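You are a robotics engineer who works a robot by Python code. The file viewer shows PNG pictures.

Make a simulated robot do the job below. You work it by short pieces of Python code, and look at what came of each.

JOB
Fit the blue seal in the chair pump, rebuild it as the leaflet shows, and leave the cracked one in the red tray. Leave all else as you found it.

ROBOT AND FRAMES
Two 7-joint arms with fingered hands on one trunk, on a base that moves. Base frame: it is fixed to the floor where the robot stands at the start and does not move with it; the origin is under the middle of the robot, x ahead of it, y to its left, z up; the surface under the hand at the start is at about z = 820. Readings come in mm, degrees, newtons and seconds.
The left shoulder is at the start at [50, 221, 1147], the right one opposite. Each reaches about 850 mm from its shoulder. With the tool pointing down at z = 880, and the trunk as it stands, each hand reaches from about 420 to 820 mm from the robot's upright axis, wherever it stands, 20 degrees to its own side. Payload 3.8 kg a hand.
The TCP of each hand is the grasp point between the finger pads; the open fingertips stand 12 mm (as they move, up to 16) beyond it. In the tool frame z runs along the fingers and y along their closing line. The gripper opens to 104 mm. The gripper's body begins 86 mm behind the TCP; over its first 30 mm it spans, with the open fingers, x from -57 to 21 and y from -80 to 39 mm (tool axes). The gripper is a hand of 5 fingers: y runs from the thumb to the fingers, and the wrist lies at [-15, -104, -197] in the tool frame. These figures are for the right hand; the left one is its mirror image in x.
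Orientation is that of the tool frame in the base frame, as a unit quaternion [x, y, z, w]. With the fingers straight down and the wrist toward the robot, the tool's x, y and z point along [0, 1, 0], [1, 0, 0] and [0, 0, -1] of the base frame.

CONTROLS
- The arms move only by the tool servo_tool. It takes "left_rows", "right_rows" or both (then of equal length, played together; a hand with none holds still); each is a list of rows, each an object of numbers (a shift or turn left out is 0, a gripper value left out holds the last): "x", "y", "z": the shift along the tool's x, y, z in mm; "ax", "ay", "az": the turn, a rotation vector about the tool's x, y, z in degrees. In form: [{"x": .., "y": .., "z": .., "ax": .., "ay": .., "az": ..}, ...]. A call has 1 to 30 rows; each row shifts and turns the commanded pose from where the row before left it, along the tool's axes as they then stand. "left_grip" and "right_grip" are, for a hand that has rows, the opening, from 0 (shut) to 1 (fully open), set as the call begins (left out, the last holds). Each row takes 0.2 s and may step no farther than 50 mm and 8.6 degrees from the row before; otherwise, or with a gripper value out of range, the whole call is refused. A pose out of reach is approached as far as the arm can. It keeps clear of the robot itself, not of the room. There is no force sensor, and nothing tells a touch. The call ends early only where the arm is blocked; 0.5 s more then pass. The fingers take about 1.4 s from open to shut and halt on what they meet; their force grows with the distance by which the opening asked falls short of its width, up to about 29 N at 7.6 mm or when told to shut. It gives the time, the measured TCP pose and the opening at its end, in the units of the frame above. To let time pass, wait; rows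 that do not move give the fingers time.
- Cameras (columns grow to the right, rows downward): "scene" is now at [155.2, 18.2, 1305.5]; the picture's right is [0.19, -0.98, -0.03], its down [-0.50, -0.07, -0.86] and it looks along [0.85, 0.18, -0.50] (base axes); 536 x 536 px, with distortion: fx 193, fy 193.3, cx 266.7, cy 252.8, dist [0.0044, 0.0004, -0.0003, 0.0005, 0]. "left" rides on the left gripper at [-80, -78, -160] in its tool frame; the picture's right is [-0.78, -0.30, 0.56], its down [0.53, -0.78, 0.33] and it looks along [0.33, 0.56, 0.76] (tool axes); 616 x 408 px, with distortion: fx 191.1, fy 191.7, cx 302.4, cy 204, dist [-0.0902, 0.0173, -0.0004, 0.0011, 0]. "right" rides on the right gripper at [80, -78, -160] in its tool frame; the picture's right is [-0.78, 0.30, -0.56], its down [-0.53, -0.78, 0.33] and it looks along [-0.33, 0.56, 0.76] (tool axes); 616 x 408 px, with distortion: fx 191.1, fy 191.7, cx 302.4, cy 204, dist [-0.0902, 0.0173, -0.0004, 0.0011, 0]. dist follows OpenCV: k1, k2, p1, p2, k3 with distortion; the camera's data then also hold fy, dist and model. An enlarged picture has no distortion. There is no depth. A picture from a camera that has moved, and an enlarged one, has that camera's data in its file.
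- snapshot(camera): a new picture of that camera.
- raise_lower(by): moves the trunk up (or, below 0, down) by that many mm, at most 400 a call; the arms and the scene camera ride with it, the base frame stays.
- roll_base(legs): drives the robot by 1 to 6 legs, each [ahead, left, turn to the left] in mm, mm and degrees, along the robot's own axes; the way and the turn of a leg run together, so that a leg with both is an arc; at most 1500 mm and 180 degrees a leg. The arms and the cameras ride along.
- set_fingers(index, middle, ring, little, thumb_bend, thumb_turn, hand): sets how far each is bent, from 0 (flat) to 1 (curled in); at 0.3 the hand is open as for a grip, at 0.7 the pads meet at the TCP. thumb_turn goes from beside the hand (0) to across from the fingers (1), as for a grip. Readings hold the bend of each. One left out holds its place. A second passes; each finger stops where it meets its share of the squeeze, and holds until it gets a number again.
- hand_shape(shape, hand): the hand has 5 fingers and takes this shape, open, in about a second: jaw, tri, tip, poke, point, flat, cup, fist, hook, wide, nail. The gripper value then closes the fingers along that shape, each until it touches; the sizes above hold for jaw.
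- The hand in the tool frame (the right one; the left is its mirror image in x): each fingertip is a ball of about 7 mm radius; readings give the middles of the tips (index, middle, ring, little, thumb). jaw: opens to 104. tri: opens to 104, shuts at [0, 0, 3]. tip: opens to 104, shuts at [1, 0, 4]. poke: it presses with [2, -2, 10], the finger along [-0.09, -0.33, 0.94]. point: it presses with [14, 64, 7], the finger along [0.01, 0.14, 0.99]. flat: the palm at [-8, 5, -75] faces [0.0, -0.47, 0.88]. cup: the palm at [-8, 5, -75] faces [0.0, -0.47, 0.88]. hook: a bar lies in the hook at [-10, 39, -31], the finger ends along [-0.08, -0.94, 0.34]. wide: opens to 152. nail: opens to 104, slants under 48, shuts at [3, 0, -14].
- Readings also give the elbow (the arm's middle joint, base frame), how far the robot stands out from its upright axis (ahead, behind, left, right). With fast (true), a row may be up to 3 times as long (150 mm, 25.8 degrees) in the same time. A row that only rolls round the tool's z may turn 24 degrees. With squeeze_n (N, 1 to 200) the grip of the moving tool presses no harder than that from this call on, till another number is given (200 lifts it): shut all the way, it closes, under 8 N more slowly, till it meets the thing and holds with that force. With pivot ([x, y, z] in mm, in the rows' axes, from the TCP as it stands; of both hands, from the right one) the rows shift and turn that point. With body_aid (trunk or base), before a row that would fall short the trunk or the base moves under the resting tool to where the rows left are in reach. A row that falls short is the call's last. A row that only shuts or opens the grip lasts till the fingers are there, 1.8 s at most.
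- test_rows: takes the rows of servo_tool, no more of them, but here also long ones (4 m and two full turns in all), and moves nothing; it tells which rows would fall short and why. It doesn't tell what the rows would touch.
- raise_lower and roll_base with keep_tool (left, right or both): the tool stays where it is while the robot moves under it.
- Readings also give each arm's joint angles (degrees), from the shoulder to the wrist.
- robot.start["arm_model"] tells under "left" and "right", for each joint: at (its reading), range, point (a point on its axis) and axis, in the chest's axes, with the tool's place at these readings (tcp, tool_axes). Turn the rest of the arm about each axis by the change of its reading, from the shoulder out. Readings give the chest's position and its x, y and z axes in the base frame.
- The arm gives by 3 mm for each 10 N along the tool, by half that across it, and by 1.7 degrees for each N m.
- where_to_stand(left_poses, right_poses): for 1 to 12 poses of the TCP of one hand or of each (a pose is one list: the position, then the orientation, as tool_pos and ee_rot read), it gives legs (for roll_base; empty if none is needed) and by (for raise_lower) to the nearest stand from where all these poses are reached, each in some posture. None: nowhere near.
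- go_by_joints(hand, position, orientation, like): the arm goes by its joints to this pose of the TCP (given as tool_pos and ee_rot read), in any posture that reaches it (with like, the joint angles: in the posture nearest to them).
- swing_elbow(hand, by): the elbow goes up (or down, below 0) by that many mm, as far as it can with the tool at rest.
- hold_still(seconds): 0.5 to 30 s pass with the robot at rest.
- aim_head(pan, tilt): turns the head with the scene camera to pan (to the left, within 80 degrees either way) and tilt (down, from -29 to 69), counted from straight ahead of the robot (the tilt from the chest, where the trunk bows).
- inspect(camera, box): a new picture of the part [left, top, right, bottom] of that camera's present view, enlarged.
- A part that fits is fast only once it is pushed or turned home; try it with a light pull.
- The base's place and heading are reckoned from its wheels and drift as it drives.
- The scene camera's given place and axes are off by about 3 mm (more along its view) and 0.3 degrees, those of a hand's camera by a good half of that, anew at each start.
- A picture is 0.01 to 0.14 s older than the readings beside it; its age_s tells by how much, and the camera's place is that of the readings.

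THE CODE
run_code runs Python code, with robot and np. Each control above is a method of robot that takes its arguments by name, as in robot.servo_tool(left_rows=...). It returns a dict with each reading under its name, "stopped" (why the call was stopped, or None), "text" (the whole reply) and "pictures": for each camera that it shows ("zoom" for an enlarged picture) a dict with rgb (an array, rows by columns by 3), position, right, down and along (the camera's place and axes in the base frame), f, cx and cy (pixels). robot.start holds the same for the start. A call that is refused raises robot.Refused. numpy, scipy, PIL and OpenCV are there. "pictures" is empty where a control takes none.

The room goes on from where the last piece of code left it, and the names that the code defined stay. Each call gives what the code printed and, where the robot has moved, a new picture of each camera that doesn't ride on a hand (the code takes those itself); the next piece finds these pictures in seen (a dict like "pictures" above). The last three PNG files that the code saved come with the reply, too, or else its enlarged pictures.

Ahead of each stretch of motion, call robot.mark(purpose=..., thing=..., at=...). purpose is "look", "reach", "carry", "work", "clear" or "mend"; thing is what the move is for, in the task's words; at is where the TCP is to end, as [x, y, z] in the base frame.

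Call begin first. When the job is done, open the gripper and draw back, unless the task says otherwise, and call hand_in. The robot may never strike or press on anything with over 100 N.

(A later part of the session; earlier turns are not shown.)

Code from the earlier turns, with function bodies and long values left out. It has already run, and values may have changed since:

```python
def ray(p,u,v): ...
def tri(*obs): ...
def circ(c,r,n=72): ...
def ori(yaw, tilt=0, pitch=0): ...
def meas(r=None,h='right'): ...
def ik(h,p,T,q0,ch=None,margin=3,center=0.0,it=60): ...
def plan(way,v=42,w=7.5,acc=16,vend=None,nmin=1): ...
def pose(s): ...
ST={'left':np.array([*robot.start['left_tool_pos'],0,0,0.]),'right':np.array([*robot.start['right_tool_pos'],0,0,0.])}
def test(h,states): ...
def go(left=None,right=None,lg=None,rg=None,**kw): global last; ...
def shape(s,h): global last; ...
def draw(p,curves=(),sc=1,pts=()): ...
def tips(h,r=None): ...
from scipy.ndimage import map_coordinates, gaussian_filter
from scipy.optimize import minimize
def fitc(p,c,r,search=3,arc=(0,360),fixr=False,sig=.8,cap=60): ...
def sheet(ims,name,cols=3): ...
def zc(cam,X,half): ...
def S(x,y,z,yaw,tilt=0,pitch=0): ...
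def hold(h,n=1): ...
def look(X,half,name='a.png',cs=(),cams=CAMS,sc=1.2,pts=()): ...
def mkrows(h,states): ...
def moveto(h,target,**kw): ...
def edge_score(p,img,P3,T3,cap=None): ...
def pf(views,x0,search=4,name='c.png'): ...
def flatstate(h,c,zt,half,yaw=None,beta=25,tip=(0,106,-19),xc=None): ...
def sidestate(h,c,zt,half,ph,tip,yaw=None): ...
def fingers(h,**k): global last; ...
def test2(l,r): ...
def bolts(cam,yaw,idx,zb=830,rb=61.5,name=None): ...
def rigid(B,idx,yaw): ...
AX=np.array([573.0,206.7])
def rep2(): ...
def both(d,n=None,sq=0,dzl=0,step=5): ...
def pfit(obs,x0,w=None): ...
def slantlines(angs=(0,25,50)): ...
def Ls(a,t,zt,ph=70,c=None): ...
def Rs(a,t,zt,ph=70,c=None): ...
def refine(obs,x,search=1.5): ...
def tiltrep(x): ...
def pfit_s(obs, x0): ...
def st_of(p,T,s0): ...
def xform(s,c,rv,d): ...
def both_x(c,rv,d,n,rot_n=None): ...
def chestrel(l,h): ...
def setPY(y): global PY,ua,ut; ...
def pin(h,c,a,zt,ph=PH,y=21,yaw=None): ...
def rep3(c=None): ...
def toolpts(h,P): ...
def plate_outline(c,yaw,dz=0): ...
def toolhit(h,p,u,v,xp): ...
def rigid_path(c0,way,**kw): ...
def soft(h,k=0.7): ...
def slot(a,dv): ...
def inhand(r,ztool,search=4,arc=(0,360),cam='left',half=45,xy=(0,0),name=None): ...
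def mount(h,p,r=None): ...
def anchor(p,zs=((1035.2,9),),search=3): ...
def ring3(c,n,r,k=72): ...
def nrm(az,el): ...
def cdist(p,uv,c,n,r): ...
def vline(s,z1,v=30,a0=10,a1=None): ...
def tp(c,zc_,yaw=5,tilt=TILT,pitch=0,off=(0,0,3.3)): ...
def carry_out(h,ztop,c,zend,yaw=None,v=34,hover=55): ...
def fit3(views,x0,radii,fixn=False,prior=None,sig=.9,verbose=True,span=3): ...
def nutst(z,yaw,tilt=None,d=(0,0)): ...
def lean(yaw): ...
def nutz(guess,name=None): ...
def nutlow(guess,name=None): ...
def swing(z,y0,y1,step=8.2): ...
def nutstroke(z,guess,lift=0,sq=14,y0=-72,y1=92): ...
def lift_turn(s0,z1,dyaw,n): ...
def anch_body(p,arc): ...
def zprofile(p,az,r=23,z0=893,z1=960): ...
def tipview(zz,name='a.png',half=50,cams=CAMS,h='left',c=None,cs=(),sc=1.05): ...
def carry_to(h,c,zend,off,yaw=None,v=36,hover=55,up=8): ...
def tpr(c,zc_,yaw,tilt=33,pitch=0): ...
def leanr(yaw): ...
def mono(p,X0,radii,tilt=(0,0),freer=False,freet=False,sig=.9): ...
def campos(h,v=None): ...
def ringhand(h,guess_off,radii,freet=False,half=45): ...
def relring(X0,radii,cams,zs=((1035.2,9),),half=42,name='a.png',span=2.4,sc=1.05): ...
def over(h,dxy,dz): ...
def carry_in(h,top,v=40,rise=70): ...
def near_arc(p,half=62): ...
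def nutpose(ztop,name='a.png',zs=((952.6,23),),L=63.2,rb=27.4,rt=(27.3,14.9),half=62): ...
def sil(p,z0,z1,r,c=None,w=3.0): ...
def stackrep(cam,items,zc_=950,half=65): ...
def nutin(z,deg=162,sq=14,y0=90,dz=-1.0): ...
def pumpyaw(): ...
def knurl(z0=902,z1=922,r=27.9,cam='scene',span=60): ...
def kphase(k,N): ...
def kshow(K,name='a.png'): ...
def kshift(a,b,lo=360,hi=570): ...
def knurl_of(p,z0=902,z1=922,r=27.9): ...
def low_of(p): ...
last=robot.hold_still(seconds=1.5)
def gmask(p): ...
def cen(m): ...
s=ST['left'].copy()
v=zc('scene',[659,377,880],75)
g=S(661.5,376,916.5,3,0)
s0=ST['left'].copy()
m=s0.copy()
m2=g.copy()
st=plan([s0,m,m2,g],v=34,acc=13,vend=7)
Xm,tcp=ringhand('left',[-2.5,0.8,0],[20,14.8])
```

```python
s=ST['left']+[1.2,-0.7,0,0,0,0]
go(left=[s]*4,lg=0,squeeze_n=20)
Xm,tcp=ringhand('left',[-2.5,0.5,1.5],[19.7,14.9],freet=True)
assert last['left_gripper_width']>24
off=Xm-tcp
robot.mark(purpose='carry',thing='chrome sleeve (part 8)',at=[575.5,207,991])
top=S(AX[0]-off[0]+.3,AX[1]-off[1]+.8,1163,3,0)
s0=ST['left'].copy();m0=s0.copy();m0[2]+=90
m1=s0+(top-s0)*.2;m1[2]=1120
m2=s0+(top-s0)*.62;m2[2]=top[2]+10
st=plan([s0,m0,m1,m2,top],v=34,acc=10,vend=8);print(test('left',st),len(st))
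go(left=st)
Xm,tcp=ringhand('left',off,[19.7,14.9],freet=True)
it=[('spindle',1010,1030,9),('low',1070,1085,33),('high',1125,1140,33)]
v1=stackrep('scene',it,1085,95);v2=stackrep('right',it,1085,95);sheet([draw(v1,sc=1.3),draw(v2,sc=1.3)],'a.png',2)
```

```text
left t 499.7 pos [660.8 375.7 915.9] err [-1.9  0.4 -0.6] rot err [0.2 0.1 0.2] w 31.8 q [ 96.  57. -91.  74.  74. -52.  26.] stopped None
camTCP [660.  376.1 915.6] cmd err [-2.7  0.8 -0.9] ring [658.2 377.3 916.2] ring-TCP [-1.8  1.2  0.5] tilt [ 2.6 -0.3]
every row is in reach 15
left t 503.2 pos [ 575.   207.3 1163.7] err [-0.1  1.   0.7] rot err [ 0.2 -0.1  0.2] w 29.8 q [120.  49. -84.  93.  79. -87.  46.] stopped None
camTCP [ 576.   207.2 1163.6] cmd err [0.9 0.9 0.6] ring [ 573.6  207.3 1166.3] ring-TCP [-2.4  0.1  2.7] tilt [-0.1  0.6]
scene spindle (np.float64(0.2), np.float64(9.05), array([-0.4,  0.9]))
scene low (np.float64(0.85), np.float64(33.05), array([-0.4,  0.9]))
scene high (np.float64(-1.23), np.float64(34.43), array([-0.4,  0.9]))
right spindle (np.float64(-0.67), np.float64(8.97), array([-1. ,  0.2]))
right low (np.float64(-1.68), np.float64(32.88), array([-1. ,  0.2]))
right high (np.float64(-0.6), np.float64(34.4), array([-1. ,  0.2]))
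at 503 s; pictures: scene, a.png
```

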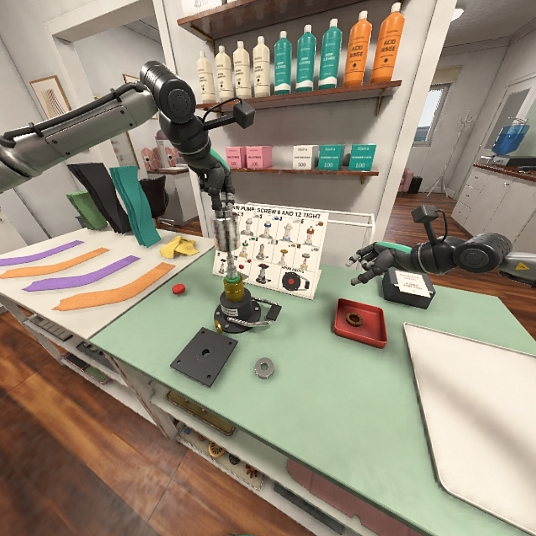

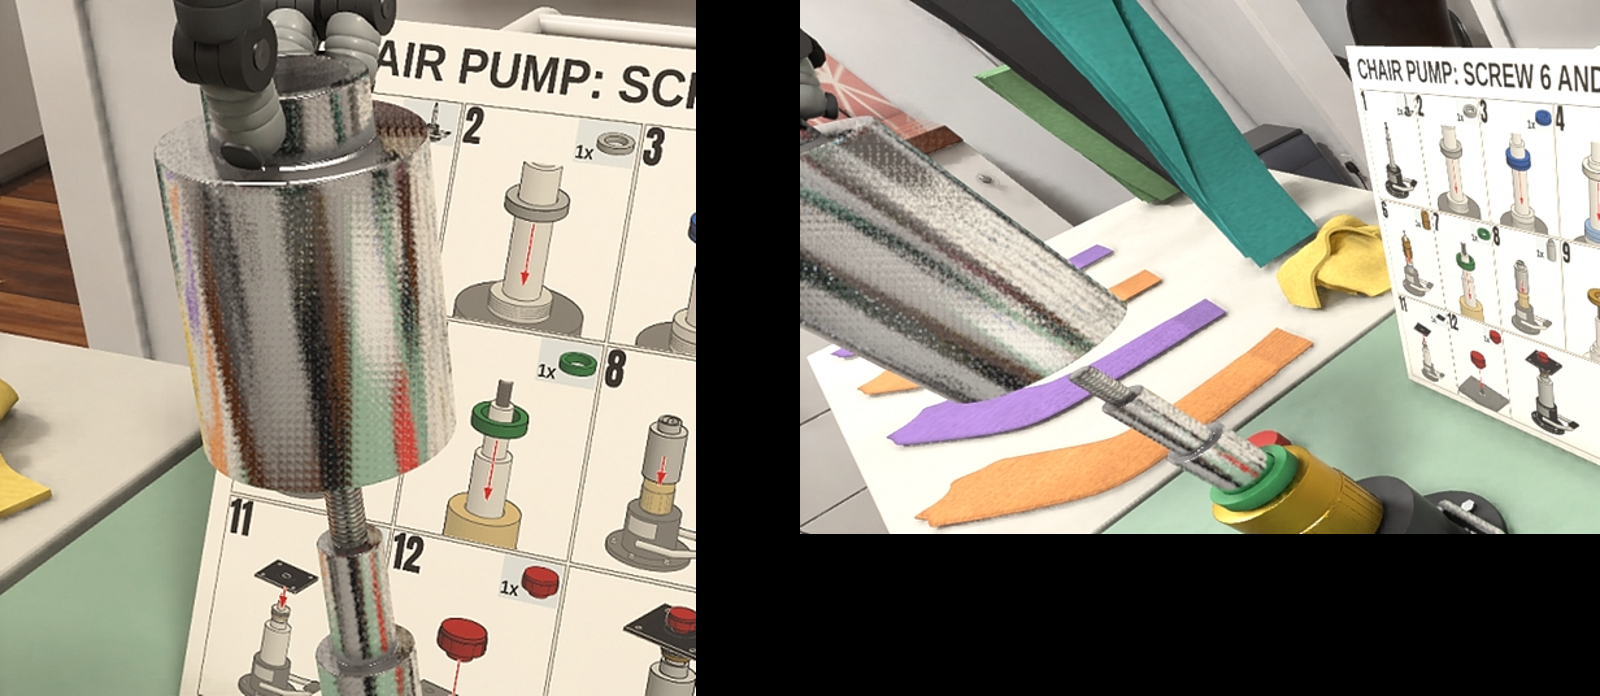

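```python
s=ST['left'].copy();e=s.copy();e[:2]+=[-1.2,0];e[2]=1062
go(left=plan([s,e],v=22,acc=9,vend=7))
it=[('nut',934,950,27.3),('knurl',905,920,28),('low',972,985,33),('mid',1005,1020,33)]
v1=stackrep('scene',it,985,90);v2=stackrep('right',it,985,90)
Xm,tcp=ringhand('left',[-2.4,0.1,2],[19.7,14.9],freet=True)
sheet([draw(v1,sc=1.3),draw(v2,sc=1.3)],'a.png',2)
```

```text
left t 505.0 pos [ 572.9  207.2 1062.7] err [-1.   0.9  0.7] rot err [0.2 0.1 0.2] w 29.8 q [111.  54. -88. 103.  71. -78.  53.] stopped None
scene nut (np.float64(0.25), np.float64(27.65), array([-0.4,  0.9]))
scene knurl (np.float64(-0.35), np.float64(27.95), array([-0.4,  0.9]))
scene low (np.float64(1.68), np.float64(32.78), array([-0.4,  0.9]))
scene mid (np.float64(1.33), np.float64(32.73), array([-0.4,  0.9]))
right nut (np.float64(-0.53), np.float64(27.58), array([-1. ,  0.2]))
right knurl (np.float64(-0.03), np.float64(28.43), array([-1. ,  0.2]))
right low (np.float64(-0.93), np.float64(31.28), array([-1. ,  0.2]))
right mid (np.float64(-0.75), np.float64(32.7), array([-1. ,  0.2]))
camTCP [ 574.   207.9 1062.5] cmd err [0.1 1.6 0.5] ring [ 572.9  209.4 1063.8] ring-TCP [-1.1  1.5  1.2] tilt [2.6 1.2]
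at 505 s; pictures: scene, a.png
```

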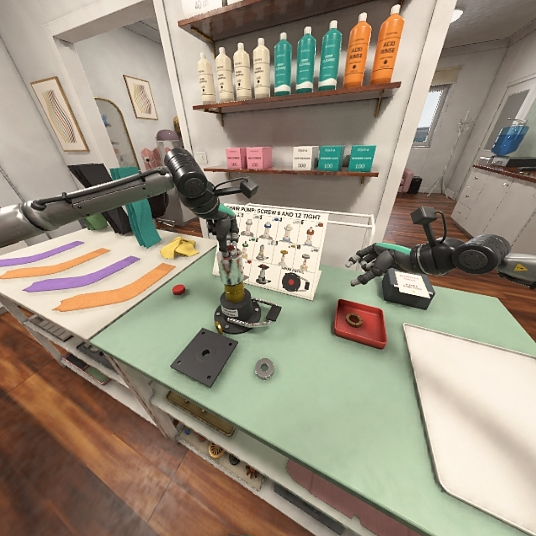

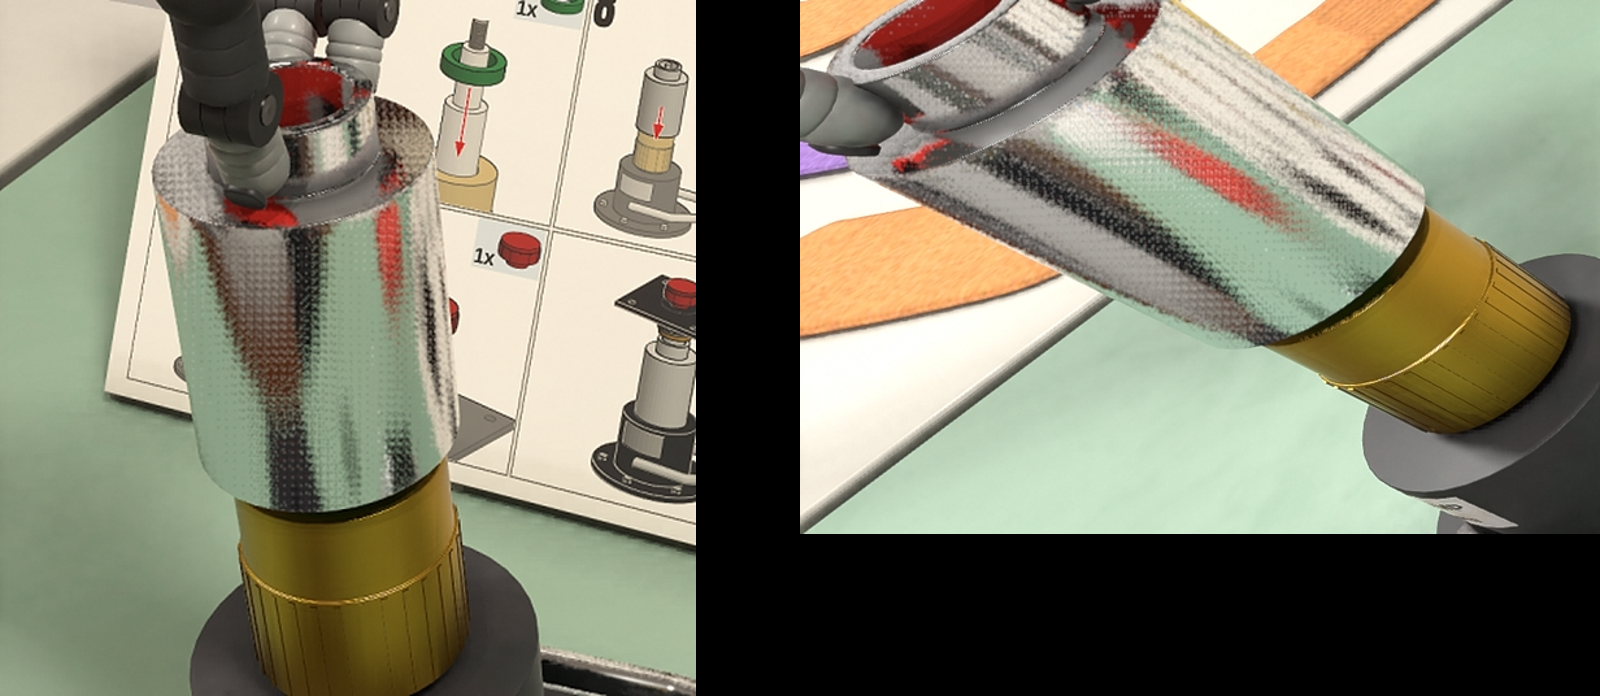

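```python
s=ST['left']+[-0.6,-1.4,-1,0,0,0]
go(left=[s]+vline(s,1023,v=8,a0=3,a1=4))
X,t,vs=relring(np.r_[AX,1025],[19.7,14.9],('scene','left','right'),span=2.4)
it=[('knurl',902,915,28),('low',935,948,33),('mid',975,990,33)]
v1=stackrep('scene',it,960,90);v2=stackrep('right',it,960,90)
sheet([draw(v1,sc=1.1),draw(v2,sc=1.1)],'b.png',2)
```

```text
left t 506.8 pos [ 575.   204.3 1023.5] err [ 1.7 -0.6  0.5] rot err [0.2 0.1 0.2] w 29.8 q [107.  55. -89. 105.  67. -75.  56.] stopped None
ring [ 573.7  205.5 1024. ] off [ 0.7 -1.2] tilt [1.3 0.3]
scene knurl (np.float64(0.33), np.float64(28.53), array([-0.4,  0.9]))
scene low (np.float64(-0.43), np.float64(33.13), array([-0.4,  0.9]))
scene mid (np.float64(0.93), np.float64(31.28), array([-0.4,  0.9]))
right knurl (np.float64(-0.08), np.float64(28.43), array([-1. ,  0.2]))
right low (np.float64(-0.63), np.float64(32.58), array([-1. ,  0.2]))
right mid (np.float64(-2.2), np.float64(32.45), array([-1. ,  0.2]))
at 507 s; pictures: scene, a.png, b.png
```

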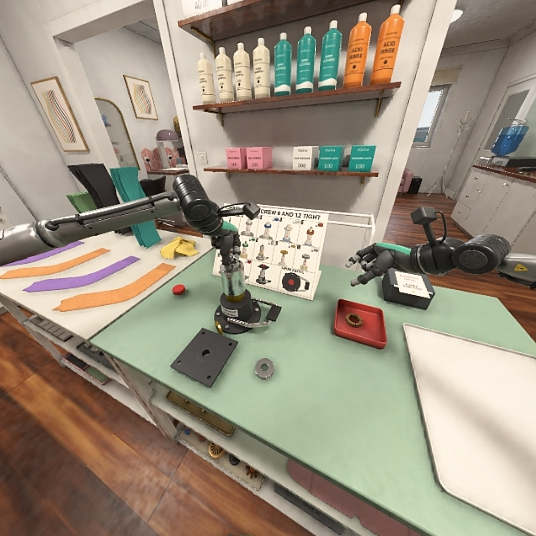

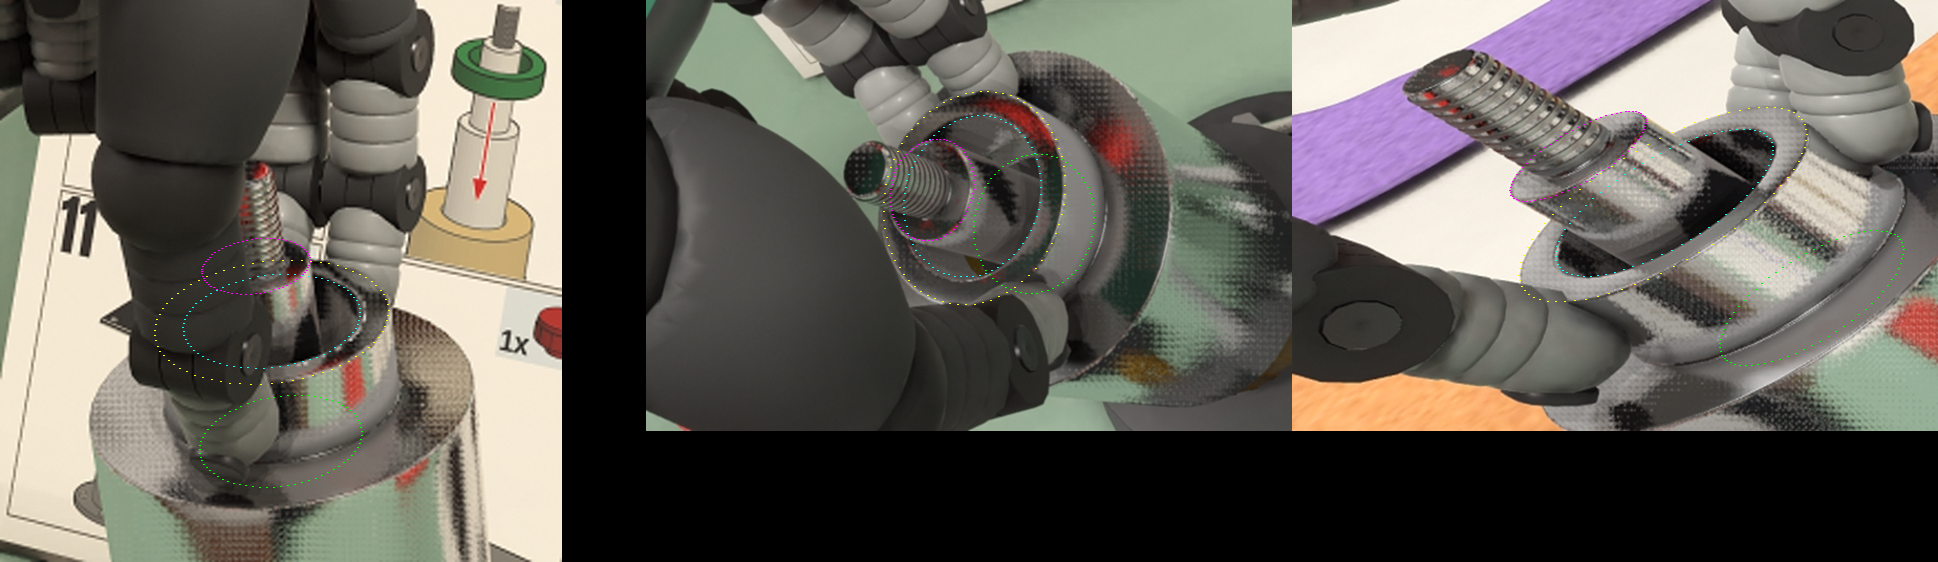

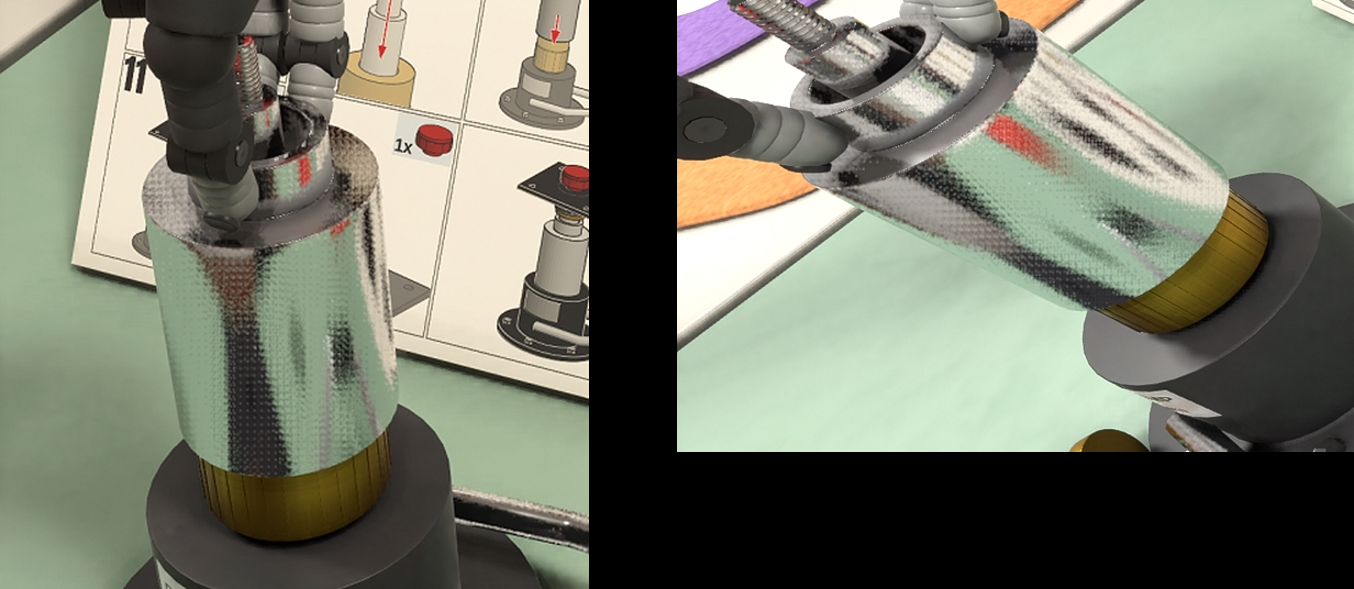

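```python
go(left=over('left',(-0.6,0.8),12))
X,t,vs=relring(np.r_[AX,1012.3],[19.7,15.1],('scene','left','right'),span=2.4)
assert X[2]<1013.3 and np.abs(t).max()<3
go(left=vline(ST['left'],ST['left'][2]-(X[2]-992.0)-0.6,v=7,a0=4,a1=2.5))
X,t,vs=relring(np.r_[AX,992],[19.7,15.1],('scene','left','right'),span=2.4,half=50)
V=look([*AX,905],60,'b.png',cs=[circ([*AX,893],33)],cams=('scene','right'))
```

```text
left t 508.3 pos [ 572.4  205.3 1009.6] err [-0.3 -0.4 -1.4] rot err [ 0.2 -0.1  0.2] w 29.7 q [106.  56. -90. 106.  66. -74.  56.] stopped None
ring [ 571.8  205.7 1011.4] off [-1.2 -1. ] tilt [0.1 0.9]
left t 509.6 pos [573.3 205.7 990.4] err [ 0.6  0.  -0.6] rot err [0.2 0.  0.2] w 28.9 q [105.  56. -92. 106.  64. -71.  58.] stopped None
ring [572.6 205.9 991.7] off [-0.4 -0.8] tilt [0.1 0.1]
at 510 s; pictures: scene, a.png, b.png
```

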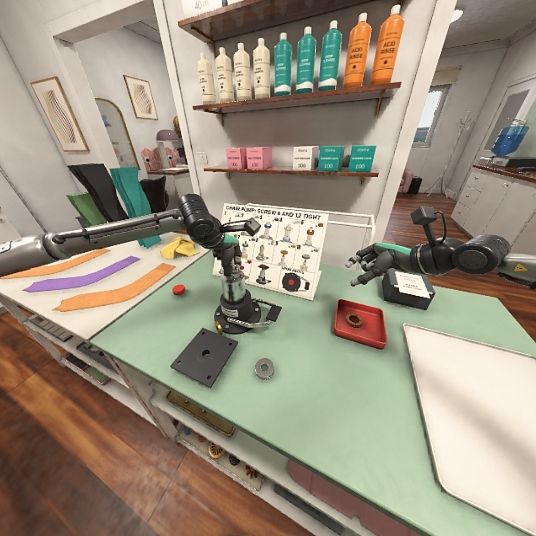

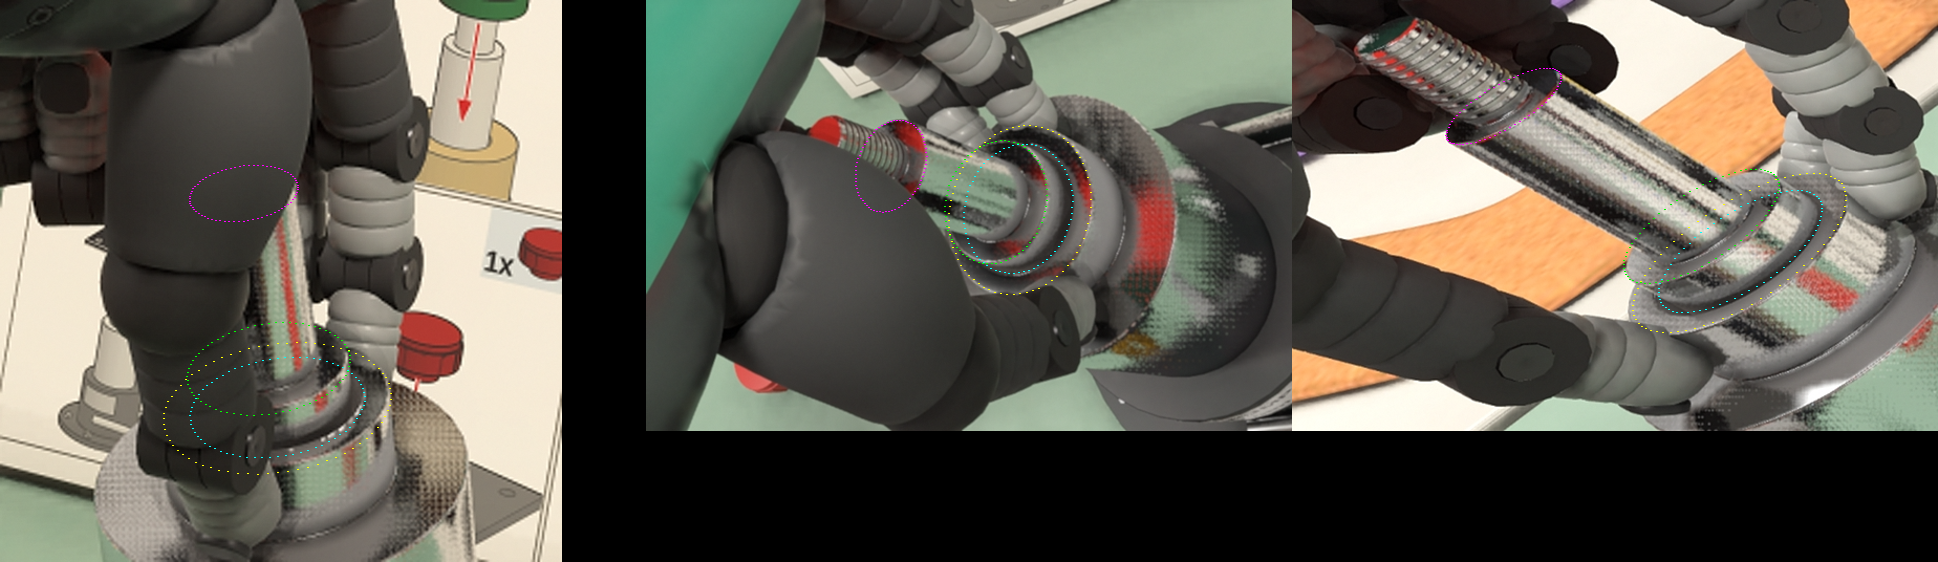

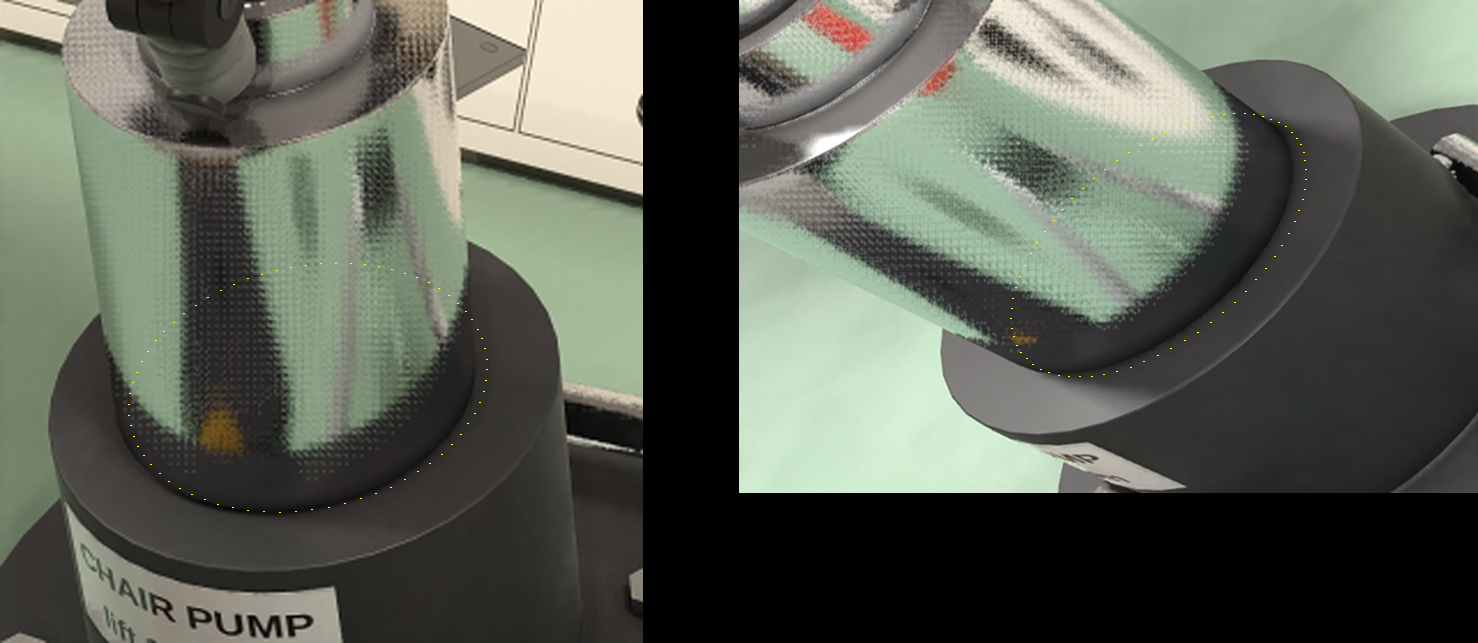

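```python
vr=zc('right',[*AX,1040],110);draw(vr,sc=2).save('a.png')
vs_=zc('scene',[515,215,850],70);draw(vs_,sc=1.6).save('b.png')
vr2=zc('right',[515,215,850],70);draw(vr2,sc=1.8).save('c.png')
```

```text
at 510 s; pictures: a.png, b.png, c.png
```

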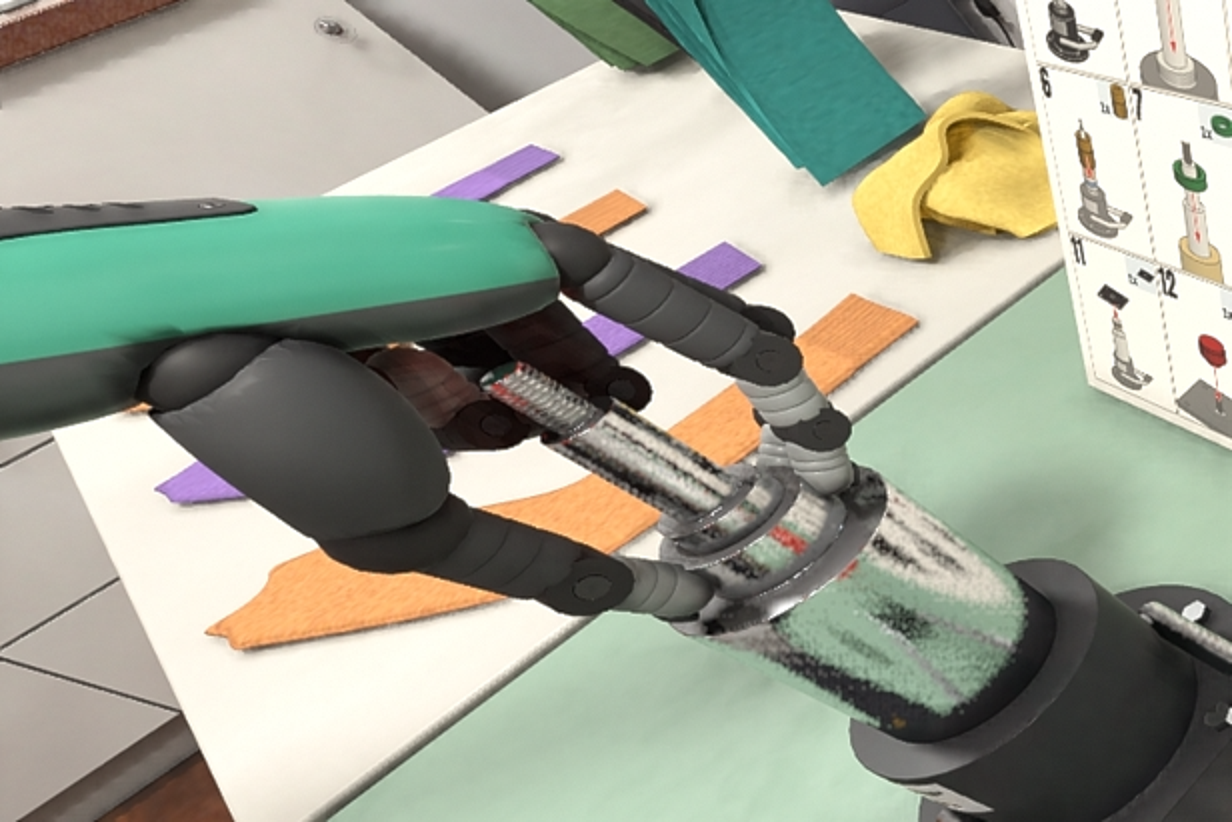

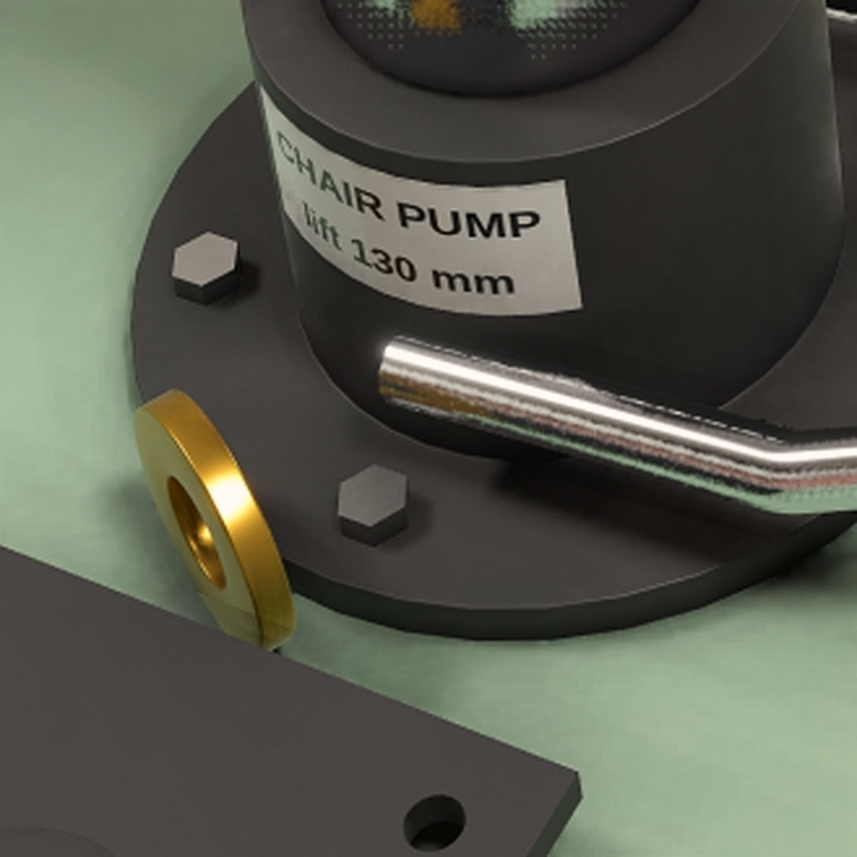

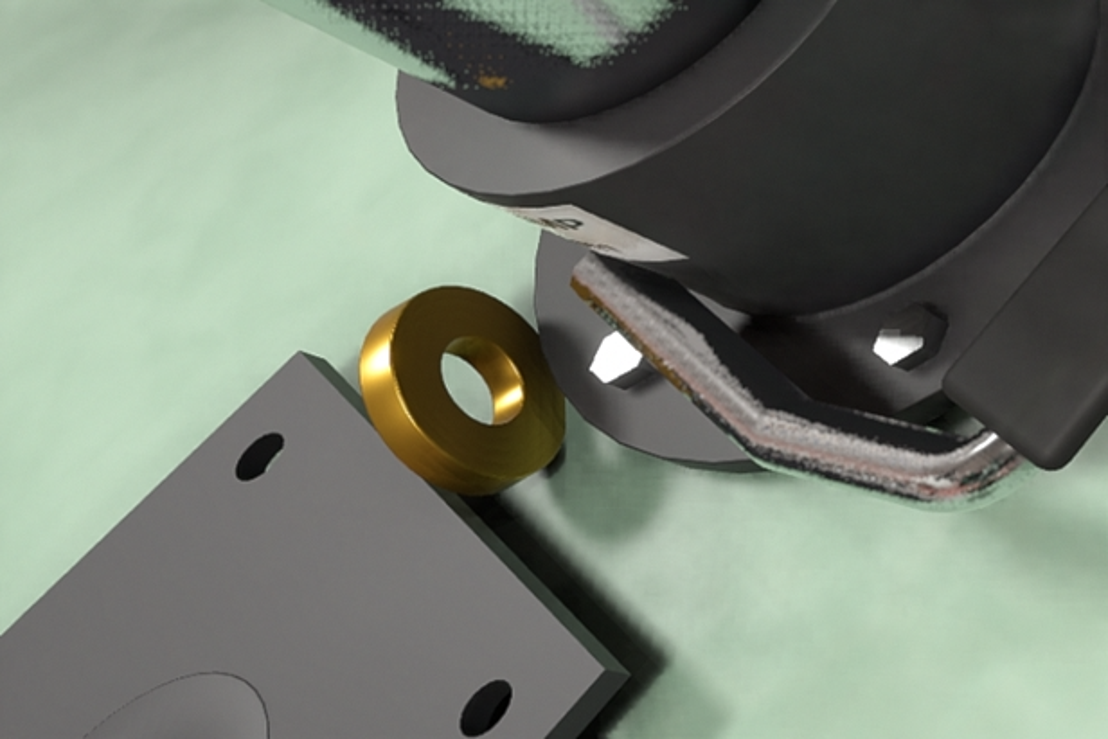

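```python
tcp=campos('left');T=meas(last,'left')[1]
def toolhit(p,u,v,x):
    o,w=ray(p,u,v);o=T.T@(o-tcp);w=T.T@w;return (o+w*(x-o[0])/w[0]).round(1)
for nm,u,v,x in [('idx DIP',823,430,-15),('idx PIP',770,360,-17),('idx MCP',575,253,-12),('idx tip',822,465,-8),('th IP',592,587,-8),('th MCP',400,530,0),('th base',195,368,-12),('th tip',690,592,0),('ring PIP',622,388,16),('ring DIP',492,425,17),('knuckle top',525,212,-5),('palm',450,333,-20),('th bulge',445,470,0)]:
    print(nm,toolhit(vr,u/2,v/2,x))
print('tube end',tri((vs_,385/1.6,368/1.6),(vr2,585/1.8,272/1.8)),'bend',tri((vs_,775/1.6,472/1.6),(vr2,780/1.8,435/1.8)))
def washfit(views,x0,name='a.png',th=5.,r=21.,rb=9.7):
    """x0: centre, azimuth, elevation of the axis; fits both faces' edges that look at the camera"""
    imgs=[gaussian_filter(p['rgb'].astype(float),(.9,.9,0)) for p in views]
    t=np.linspace(0,2*np.pi,80,endpoint=False)
    def geo(x,p):
        az,el=np.radians(x[3:5]);n=np.array([np.cos(el)*np.cos(az),np.cos(el)*np.sin(az),np.sin(el)])
        a=np.cross(n,[0,0,1.] if abs(n[2])<.9 else [1,0,0.]);a/=np.linalg.norm(a);b=np.cross(n,a)
        U=np.outer(np.cos(t),a)+np.outer(np.sin(t),b);Tg=np.outer(-np.sin(t),a)+np.outer(np.cos(t),b)
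        w=p['position']-x[:3];sg=np.sign(w@n);h=x[5]/2;vis=U@w>0
        return [(x[:3]+sg*h*n+r*U,Tg),(x[:3]+sg*h*n+rb*U,Tg),((x[:3]-sg*h*n+r*U)[vis],Tg[vis])]
    def sc(x): return -sum(np.mean(np.concatenate([edge_score(p,im,P,G) for P,G in geo(x,p)])) for p,im in zip(views,imgs))
    x0=np.r_[x0,th];best=None;rng=np.random.default_rng(0)
    for k in range(8):
        o=minimize(sc,x0+(rng.normal(size=6)*[1,1,1,2,2,.3] if k else 0),method='Powell',options=dict(xtol=.02,ftol=1e-4,direc=np.diag([.4,.4,.4,1.5,1.5,.3])))
        if best is None or o.fun<best.fun: best=o
    x=best.x;sheet([draw(p,[g[0] for g in geo(x,p)],1.05 if len(views)>2 else 1.5) for p in views],name,3);print('washer',x.round(2));return x
W0=washfit([vs_,vr2],[497.5,239.7,838.5,-40,0])
```

```text
idx DIP [-15.   30.3  -8.4]
idx PIP [-17.   36.7 -33.5]
idx MCP [-12.   30.6 -78.4]
idx tip [-8.  23.9  2.5]
th IP [ -8.  -33.7 -16.2]
th MCP [  0.  -39.3 -49.9]
th base [-12.  -29.8 -97.7]
th tip [  0.  -23.    6.3]
ring PIP [ 16.   17.3 -38.1]
ring DIP [ 17.   -7.  -49.4]
knuckle top [ -5.   33.7 -88.6]
palm [-20.   -1.9 -81.7]
th bulge [  0.  -23.8 -54. ]
tube end (array([522.1, 219.5, 850.1]), array([1.1, 1.1])) bend (array([509.4, 150.9, 854. ]), array([0.1, 0.1]))
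washer [498.  240.2 838.6 -39.9   0.1   5.7]
at 510 s; pictures: a.png
```

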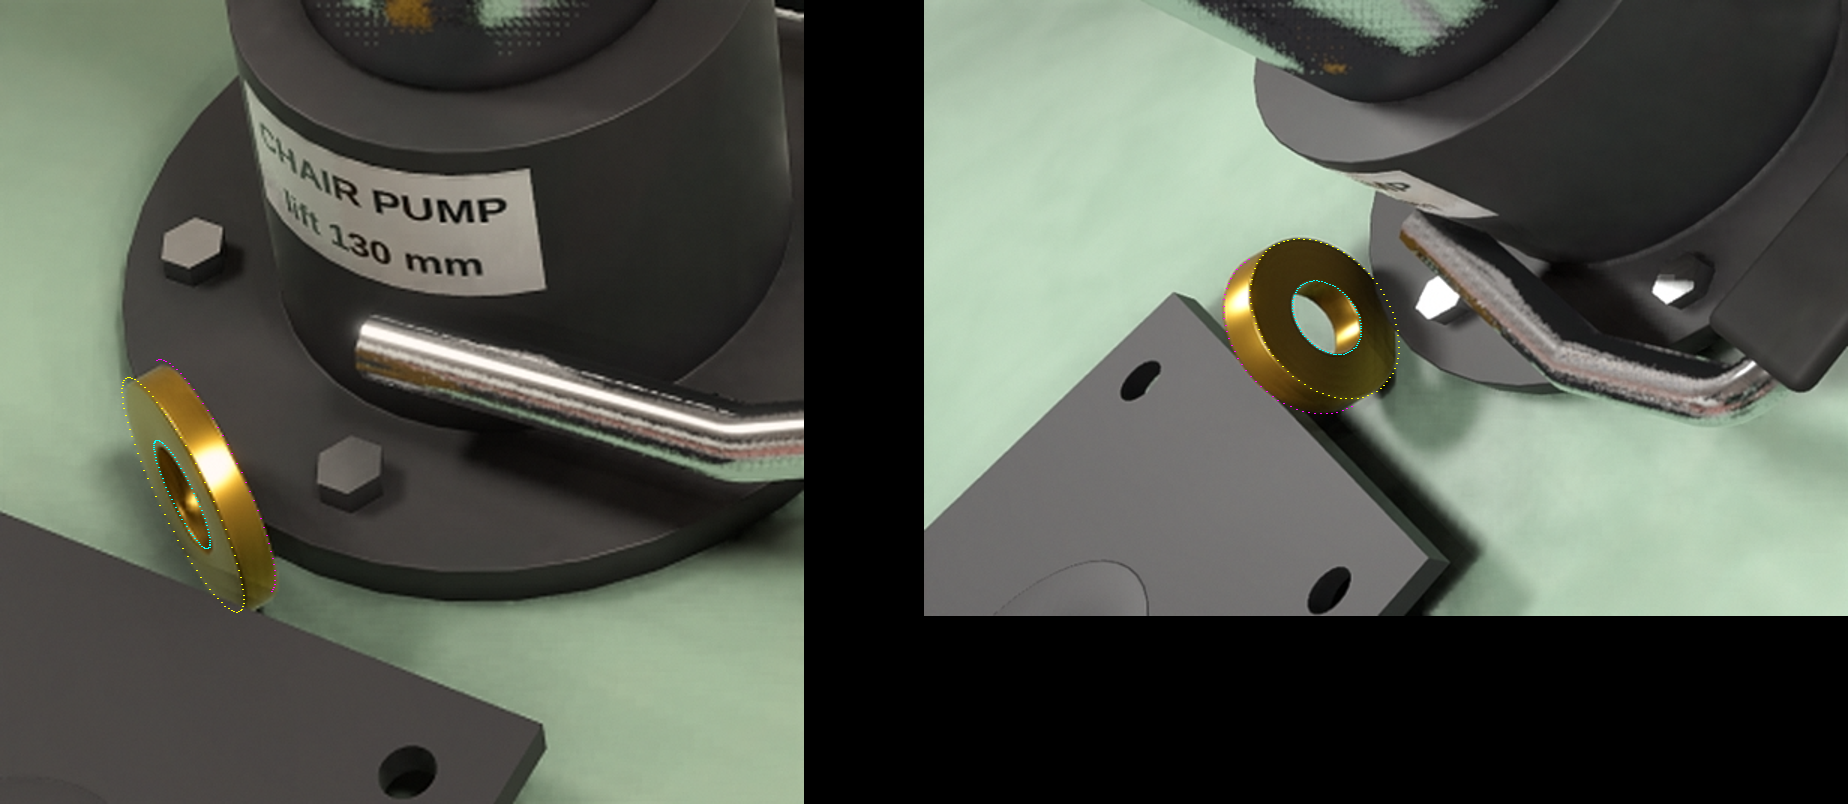

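```python
RG=17.2
def wst(c,yaw,pitch,tilt=0,r=0,off=(-1.0,-0.5,3.6)):
    """state with the pinch middle (plus r along the fingers) at c (calibrated z)"""
    o=np.array(off,float)+[0,0,r];return S(*(np.array(c,float)+[0,0,2.0]-ori(yaw,tilt,pitch)@o),yaw,tilt,pitch)
gW=wst(W0[:3]+[0,0,RG],-40,-12);print(gW)
s0=ST['left'].copy();m=s0.copy();m[1]+=60;m[0]-=12;m[2]+=15
mid=S(505,278,975,-25,0,-8);up=gW.copy();up[2]+=50;up[:2]+=[-3,3]
A=plan([s0,m,mid,up,gW],v=34,acc=13,vend=7)
q=np.array(last['left_joint angles'])
for s in A: q,e,a=ik('left',*pose(s),q)
print(q.round(),e,a)
for yf in (-70,-55,-40,-25,-10,5):
    top=wst([*AX,1068],yf,-90,r=RG);low=wst([*AX,1021],yf,-90,r=RG)
    u2=gW.copy();u2[2]+=60;m1=gW+(top-gW)*.55;m1[:2]=gW[:2]+[-8,12];m1[2]=1010;m2=top.copy();m2[2]+=8;m2[:2]+=(gW[:2]-top[:2])*.4;m2[5]=-82
    B=plan([gW,u2,m1,m2,top],v=36,acc=12)+[low]
    qq=q.copy();out=[]
    for s in B: qq,e,a=ik('left',*pose(s),qq);out.append(qq)
    print(yf,len(A),len(B),np.array(out)[[5,8,11,-2,-1]].round().astype(int).tolist(),round(e,1),test('left',(A[2::3]+[A[-1]]+B)[:30]))
```

```text
[498.4 241.2 861.4 -40.    0.  -12. ]
[  90.   80. -101.  114.   88.  -24.  -10.] 2.809306376477165e-05 1.6017570605784484e-05
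-70 13 17 [[91, 91, -97, 116, 153, -23, -75], [145, 103, -144, 117, 161, -33, -87], [153, 110, -144, 119, 161, -35, -82], [159, 108, -144, 115, 161, -38, -70], [155, 109, -144, 115, 161, -38, -75]] 119.3 every row is in reach
-55 13 16 [[94, 93, -100, 119, 156, -18, -77], [145, 107, -144, 121, 161, -26, -87], [153, 113, -144, 124, 161, -25, -83], [157, 110, -144, 119, 161, -28, -75], [153, 111, -144, 119, 161, -29, -79]] 105.4 every row is in reach
-40 13 16 [[96, 94, -103, 122, 145, -12, -66], [143, 110, -144, 125, 161, -16, -89], [151, 114, -144, 129, 161, -12, -86], [155, 110, -144, 125, 161, -15, -80], [150, 112, -144, 125, 161, -17, -83]] 93.1 every row is in reach
-25 13 16 [[97, 96, -104, 125, 121, -7, -41], [141, 111, -144, 131, 161, -4, -90], [124, 85, -144, 124, 93, 52, -18], [114, 67, -142, 114, 98, 76, -18], [107, 61, -143, 108, 97, 84, -17]] 0.0 every row is in reach
-10 13 17 [[94, 95, -100, 128, 69, -8, 13], [134, 106, -144, 133, -59, -12, 130], [124, 88, -144, 133, -68, -52, 139], [112, 62, -140, 120, -67, -86, 142], [105, 57, -141, 114, -69, -93, 144]] 0.0 every row is in reach
5 13 18 [[95, 95, -102, 130, 46, -12, 37], [133, 105, -144, 137, -32, -21, 103], [123, 85, -144, 138, -53, -61, 124], [108, 53, -137, 122, -54, -101, 126], [102, 49, -137, 115, -56, -106, 130]] 0.0 every row is in reach
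at 510 s; pictures: scene
```

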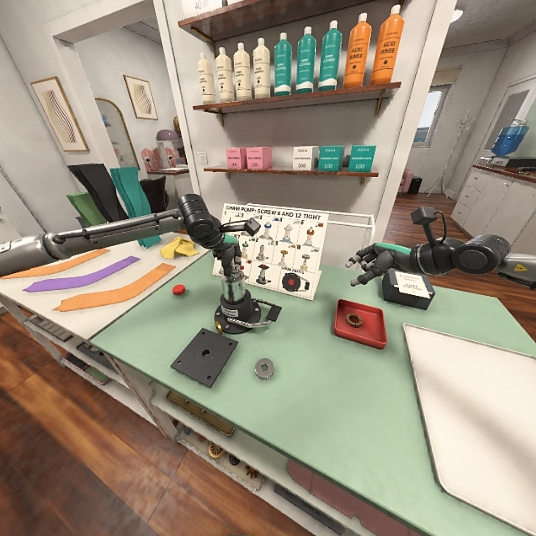

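```python
def simq(h,states,q,sub=4,center=0):
    out=[];err=0;prev=states[0]
    for s in states[1:]:
        for k in range(1,sub+1):
            q,e,a=ik(h,*pose(prev+(s-prev)*k/sub),q,it=14,center=center);err=max(err,e,a)
        out.append(q);prev=s
    return np.array(out),err
qA,_=simq('left',[s0]+A,np.array(last['left_joint angles']));qg=qA[-1];print(qg.round())
def pathB(yf,ym,tm=0):
    top=wst([*AX,1068],yf,-90,r=RG)
    u2=gW.copy();u2[2]+=55;u2[5]=-16
    m1=gW+(top-gW)*.5;m1[:2]=gW[:2]+[0,8];m1[2]=1005;m1[3]=ym;m1[4]=tm
    m2=top.copy();m2[2]+=8;m2[:2]+=(gW[:2]-top[:2])*.4;m2[5]=-82
    return plan([gW,u2,m1,m2,top],v=36,acc=12)+[wst([*AX,1021],yf,-90,r=RG)]
for yf,ym in [(-40,-40),(-30,-35),(-25,-32),(-20,-30),(-30,-25),(-40,-28),(-50,-30)]:
    B=pathB(yf,ym);Q,err=simq('left',[gW]+B,qg)
    print(yf,ym,'err %.1f'%err,'max step',np.abs(np.diff(Q,axis=0)).max(0).round(),'end',Q[-1].round())
print(robot.test_rows(left_rows=mkrows('left',(A[2::3]+[A[-1]]+pathB(-30,-35))[:30]))['text'])
```

```text
[  90.   80. -101.  114.   88.  -24.  -10.]
-40 -40 err 93.1 max step [35.  6. 35.  5. 27.  8. 28.] end [ 150.  112. -144.  125.  161.  -17.  -83.]
-30 -35 err 52.7 max step [36. 37. 34. 17. 71. 65. 77.] end [ 106.   62. -142.  105.   93.   82.  -10.]
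-25 -32 err 18.1 max step [33. 12. 31.  6. 75. 30. 77.] end [ 106.   62. -142.  108.   97.   83.  -17.]
-20 -30 err 4.4 max step [35.  8. 34.  6. 50. 13. 49.] end [ 106.   61. -141.  110.  102.   85.  -24.]
-30 -25 err 0.6 max step [33.  8. 31.  6. 76. 12. 74.] end [ 101.   65. -135.  105.  -90.  -79.  169.]
-40 -28 err 0.6 max step [43.  8. 41.  6. 21. 12. 22.] end [ 106.   62. -141.   97.   84.   81.    4.]
-50 -30 err 101.0 max step [29.  7. 27.  4. 35.  8. 40.] end [ 152.  111. -144.  121.  161.  -25.  -81.]
every row is in reach
left fingertips at the last pose, as now bent (base frame): [[554.0, 208.0, 1045.0], [563.0, 224.0, 1045.0], [510.0, 272.0, 1019.0], [512.0, 285.0, 1018.0], [558.0, 216.0, 999.0]]
at 510 s; pictures: scene
```

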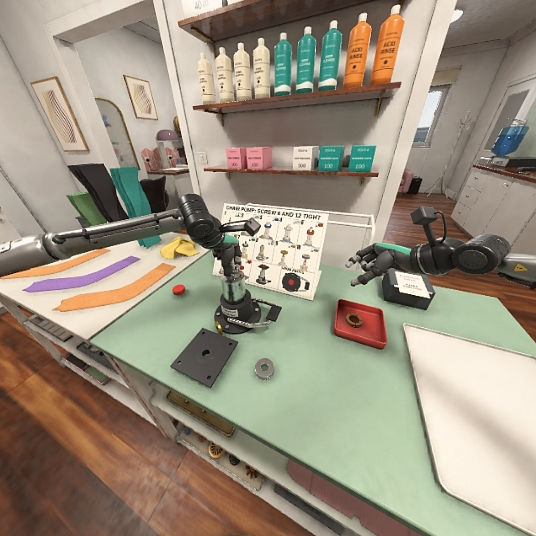

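```python
robot.mark(purpose='clear',thing='chrome sleeve (part 8)',at=[495,290,975])
go(left=hold('left',3),lg=0.56)
s0=ST['left'].copy();m=s0.copy();m[1]+=58;m[0]-=8;m[2]+=12
mid=S(497,285,975,-24,0,-7)
go(left=plan([s0,m,mid],v=34,acc=13))
e=(meas(last,'left')[0]+campos('left'))/2-ST['left'][:3];print(e);ST['left'][:3]+=0.6*e
X,t,vs=relring(np.r_[AX,992],[19.7,15.1],('scene','right'),span=2.4,half=50,name='b.png')
robot.mark(purpose='reach',thing='brass washer (part 9)',at=[float(v) for v in gW[:3]])
shape('tip','left')
up=gW.copy();up[2]+=58;up[:2]+=[-6,6];pre=gW.copy();pre[2]+=16
go(left=plan([ST['left'],up,pre],v=16,acc=6,vend=7),lg=0.2)
t=tips('left')[[0,4]];print(t,last['left_gripper_width'])
V=tipview(858,half=45,c=W0[:2],cs=[ring3(W0[:3],[.767,-.641,0],21)])
```

```text
left t 511.6 pos [572.3 204.7 990.9] err [-0.4 -1.  -0.1] rot err [ 0.2 -0.1  0.2] w 59.0 q [105.  56. -92. 106.  64. -71.  58.] stopped None
left t 513.6 pos [498.2 282.8 976. ] err [ 1.2 -2.2  1. ] rot err [-0.1 -0.1  0.5] w 59.0 q [100.  86. -90. 121.  80. -48.  15.] stopped None
[ 0.1 -2.3  0.5]
ring [572.5 205.9 990.9] off [-0.5 -0.8] tilt [-0.2 -0.5]
tip [[-1.6, 57.6, 1.6], [9.3, -3.5, -44.3], [25.2, -7.5, -56.3], [36.5, -7.5, -60.6], [-1.0, -58.9, 2.3]] [0.3, 0.91, 0.95, 0.96, 0.33, 0.97] 99.4
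left t 516.9 pos [497.4 242.4 877.8] err [-1.   1.2  0.4] rot err [ 0.  -0.2  0.3] w 18.2 q [ 87.  81. -96. 116.  88. -27.  -9.] stopped None
[[510.6 231.6 877.9]
 [484.7 252.7 870.8]] 18.2
at 517 s; pictures: scene, b.png, a.png
```

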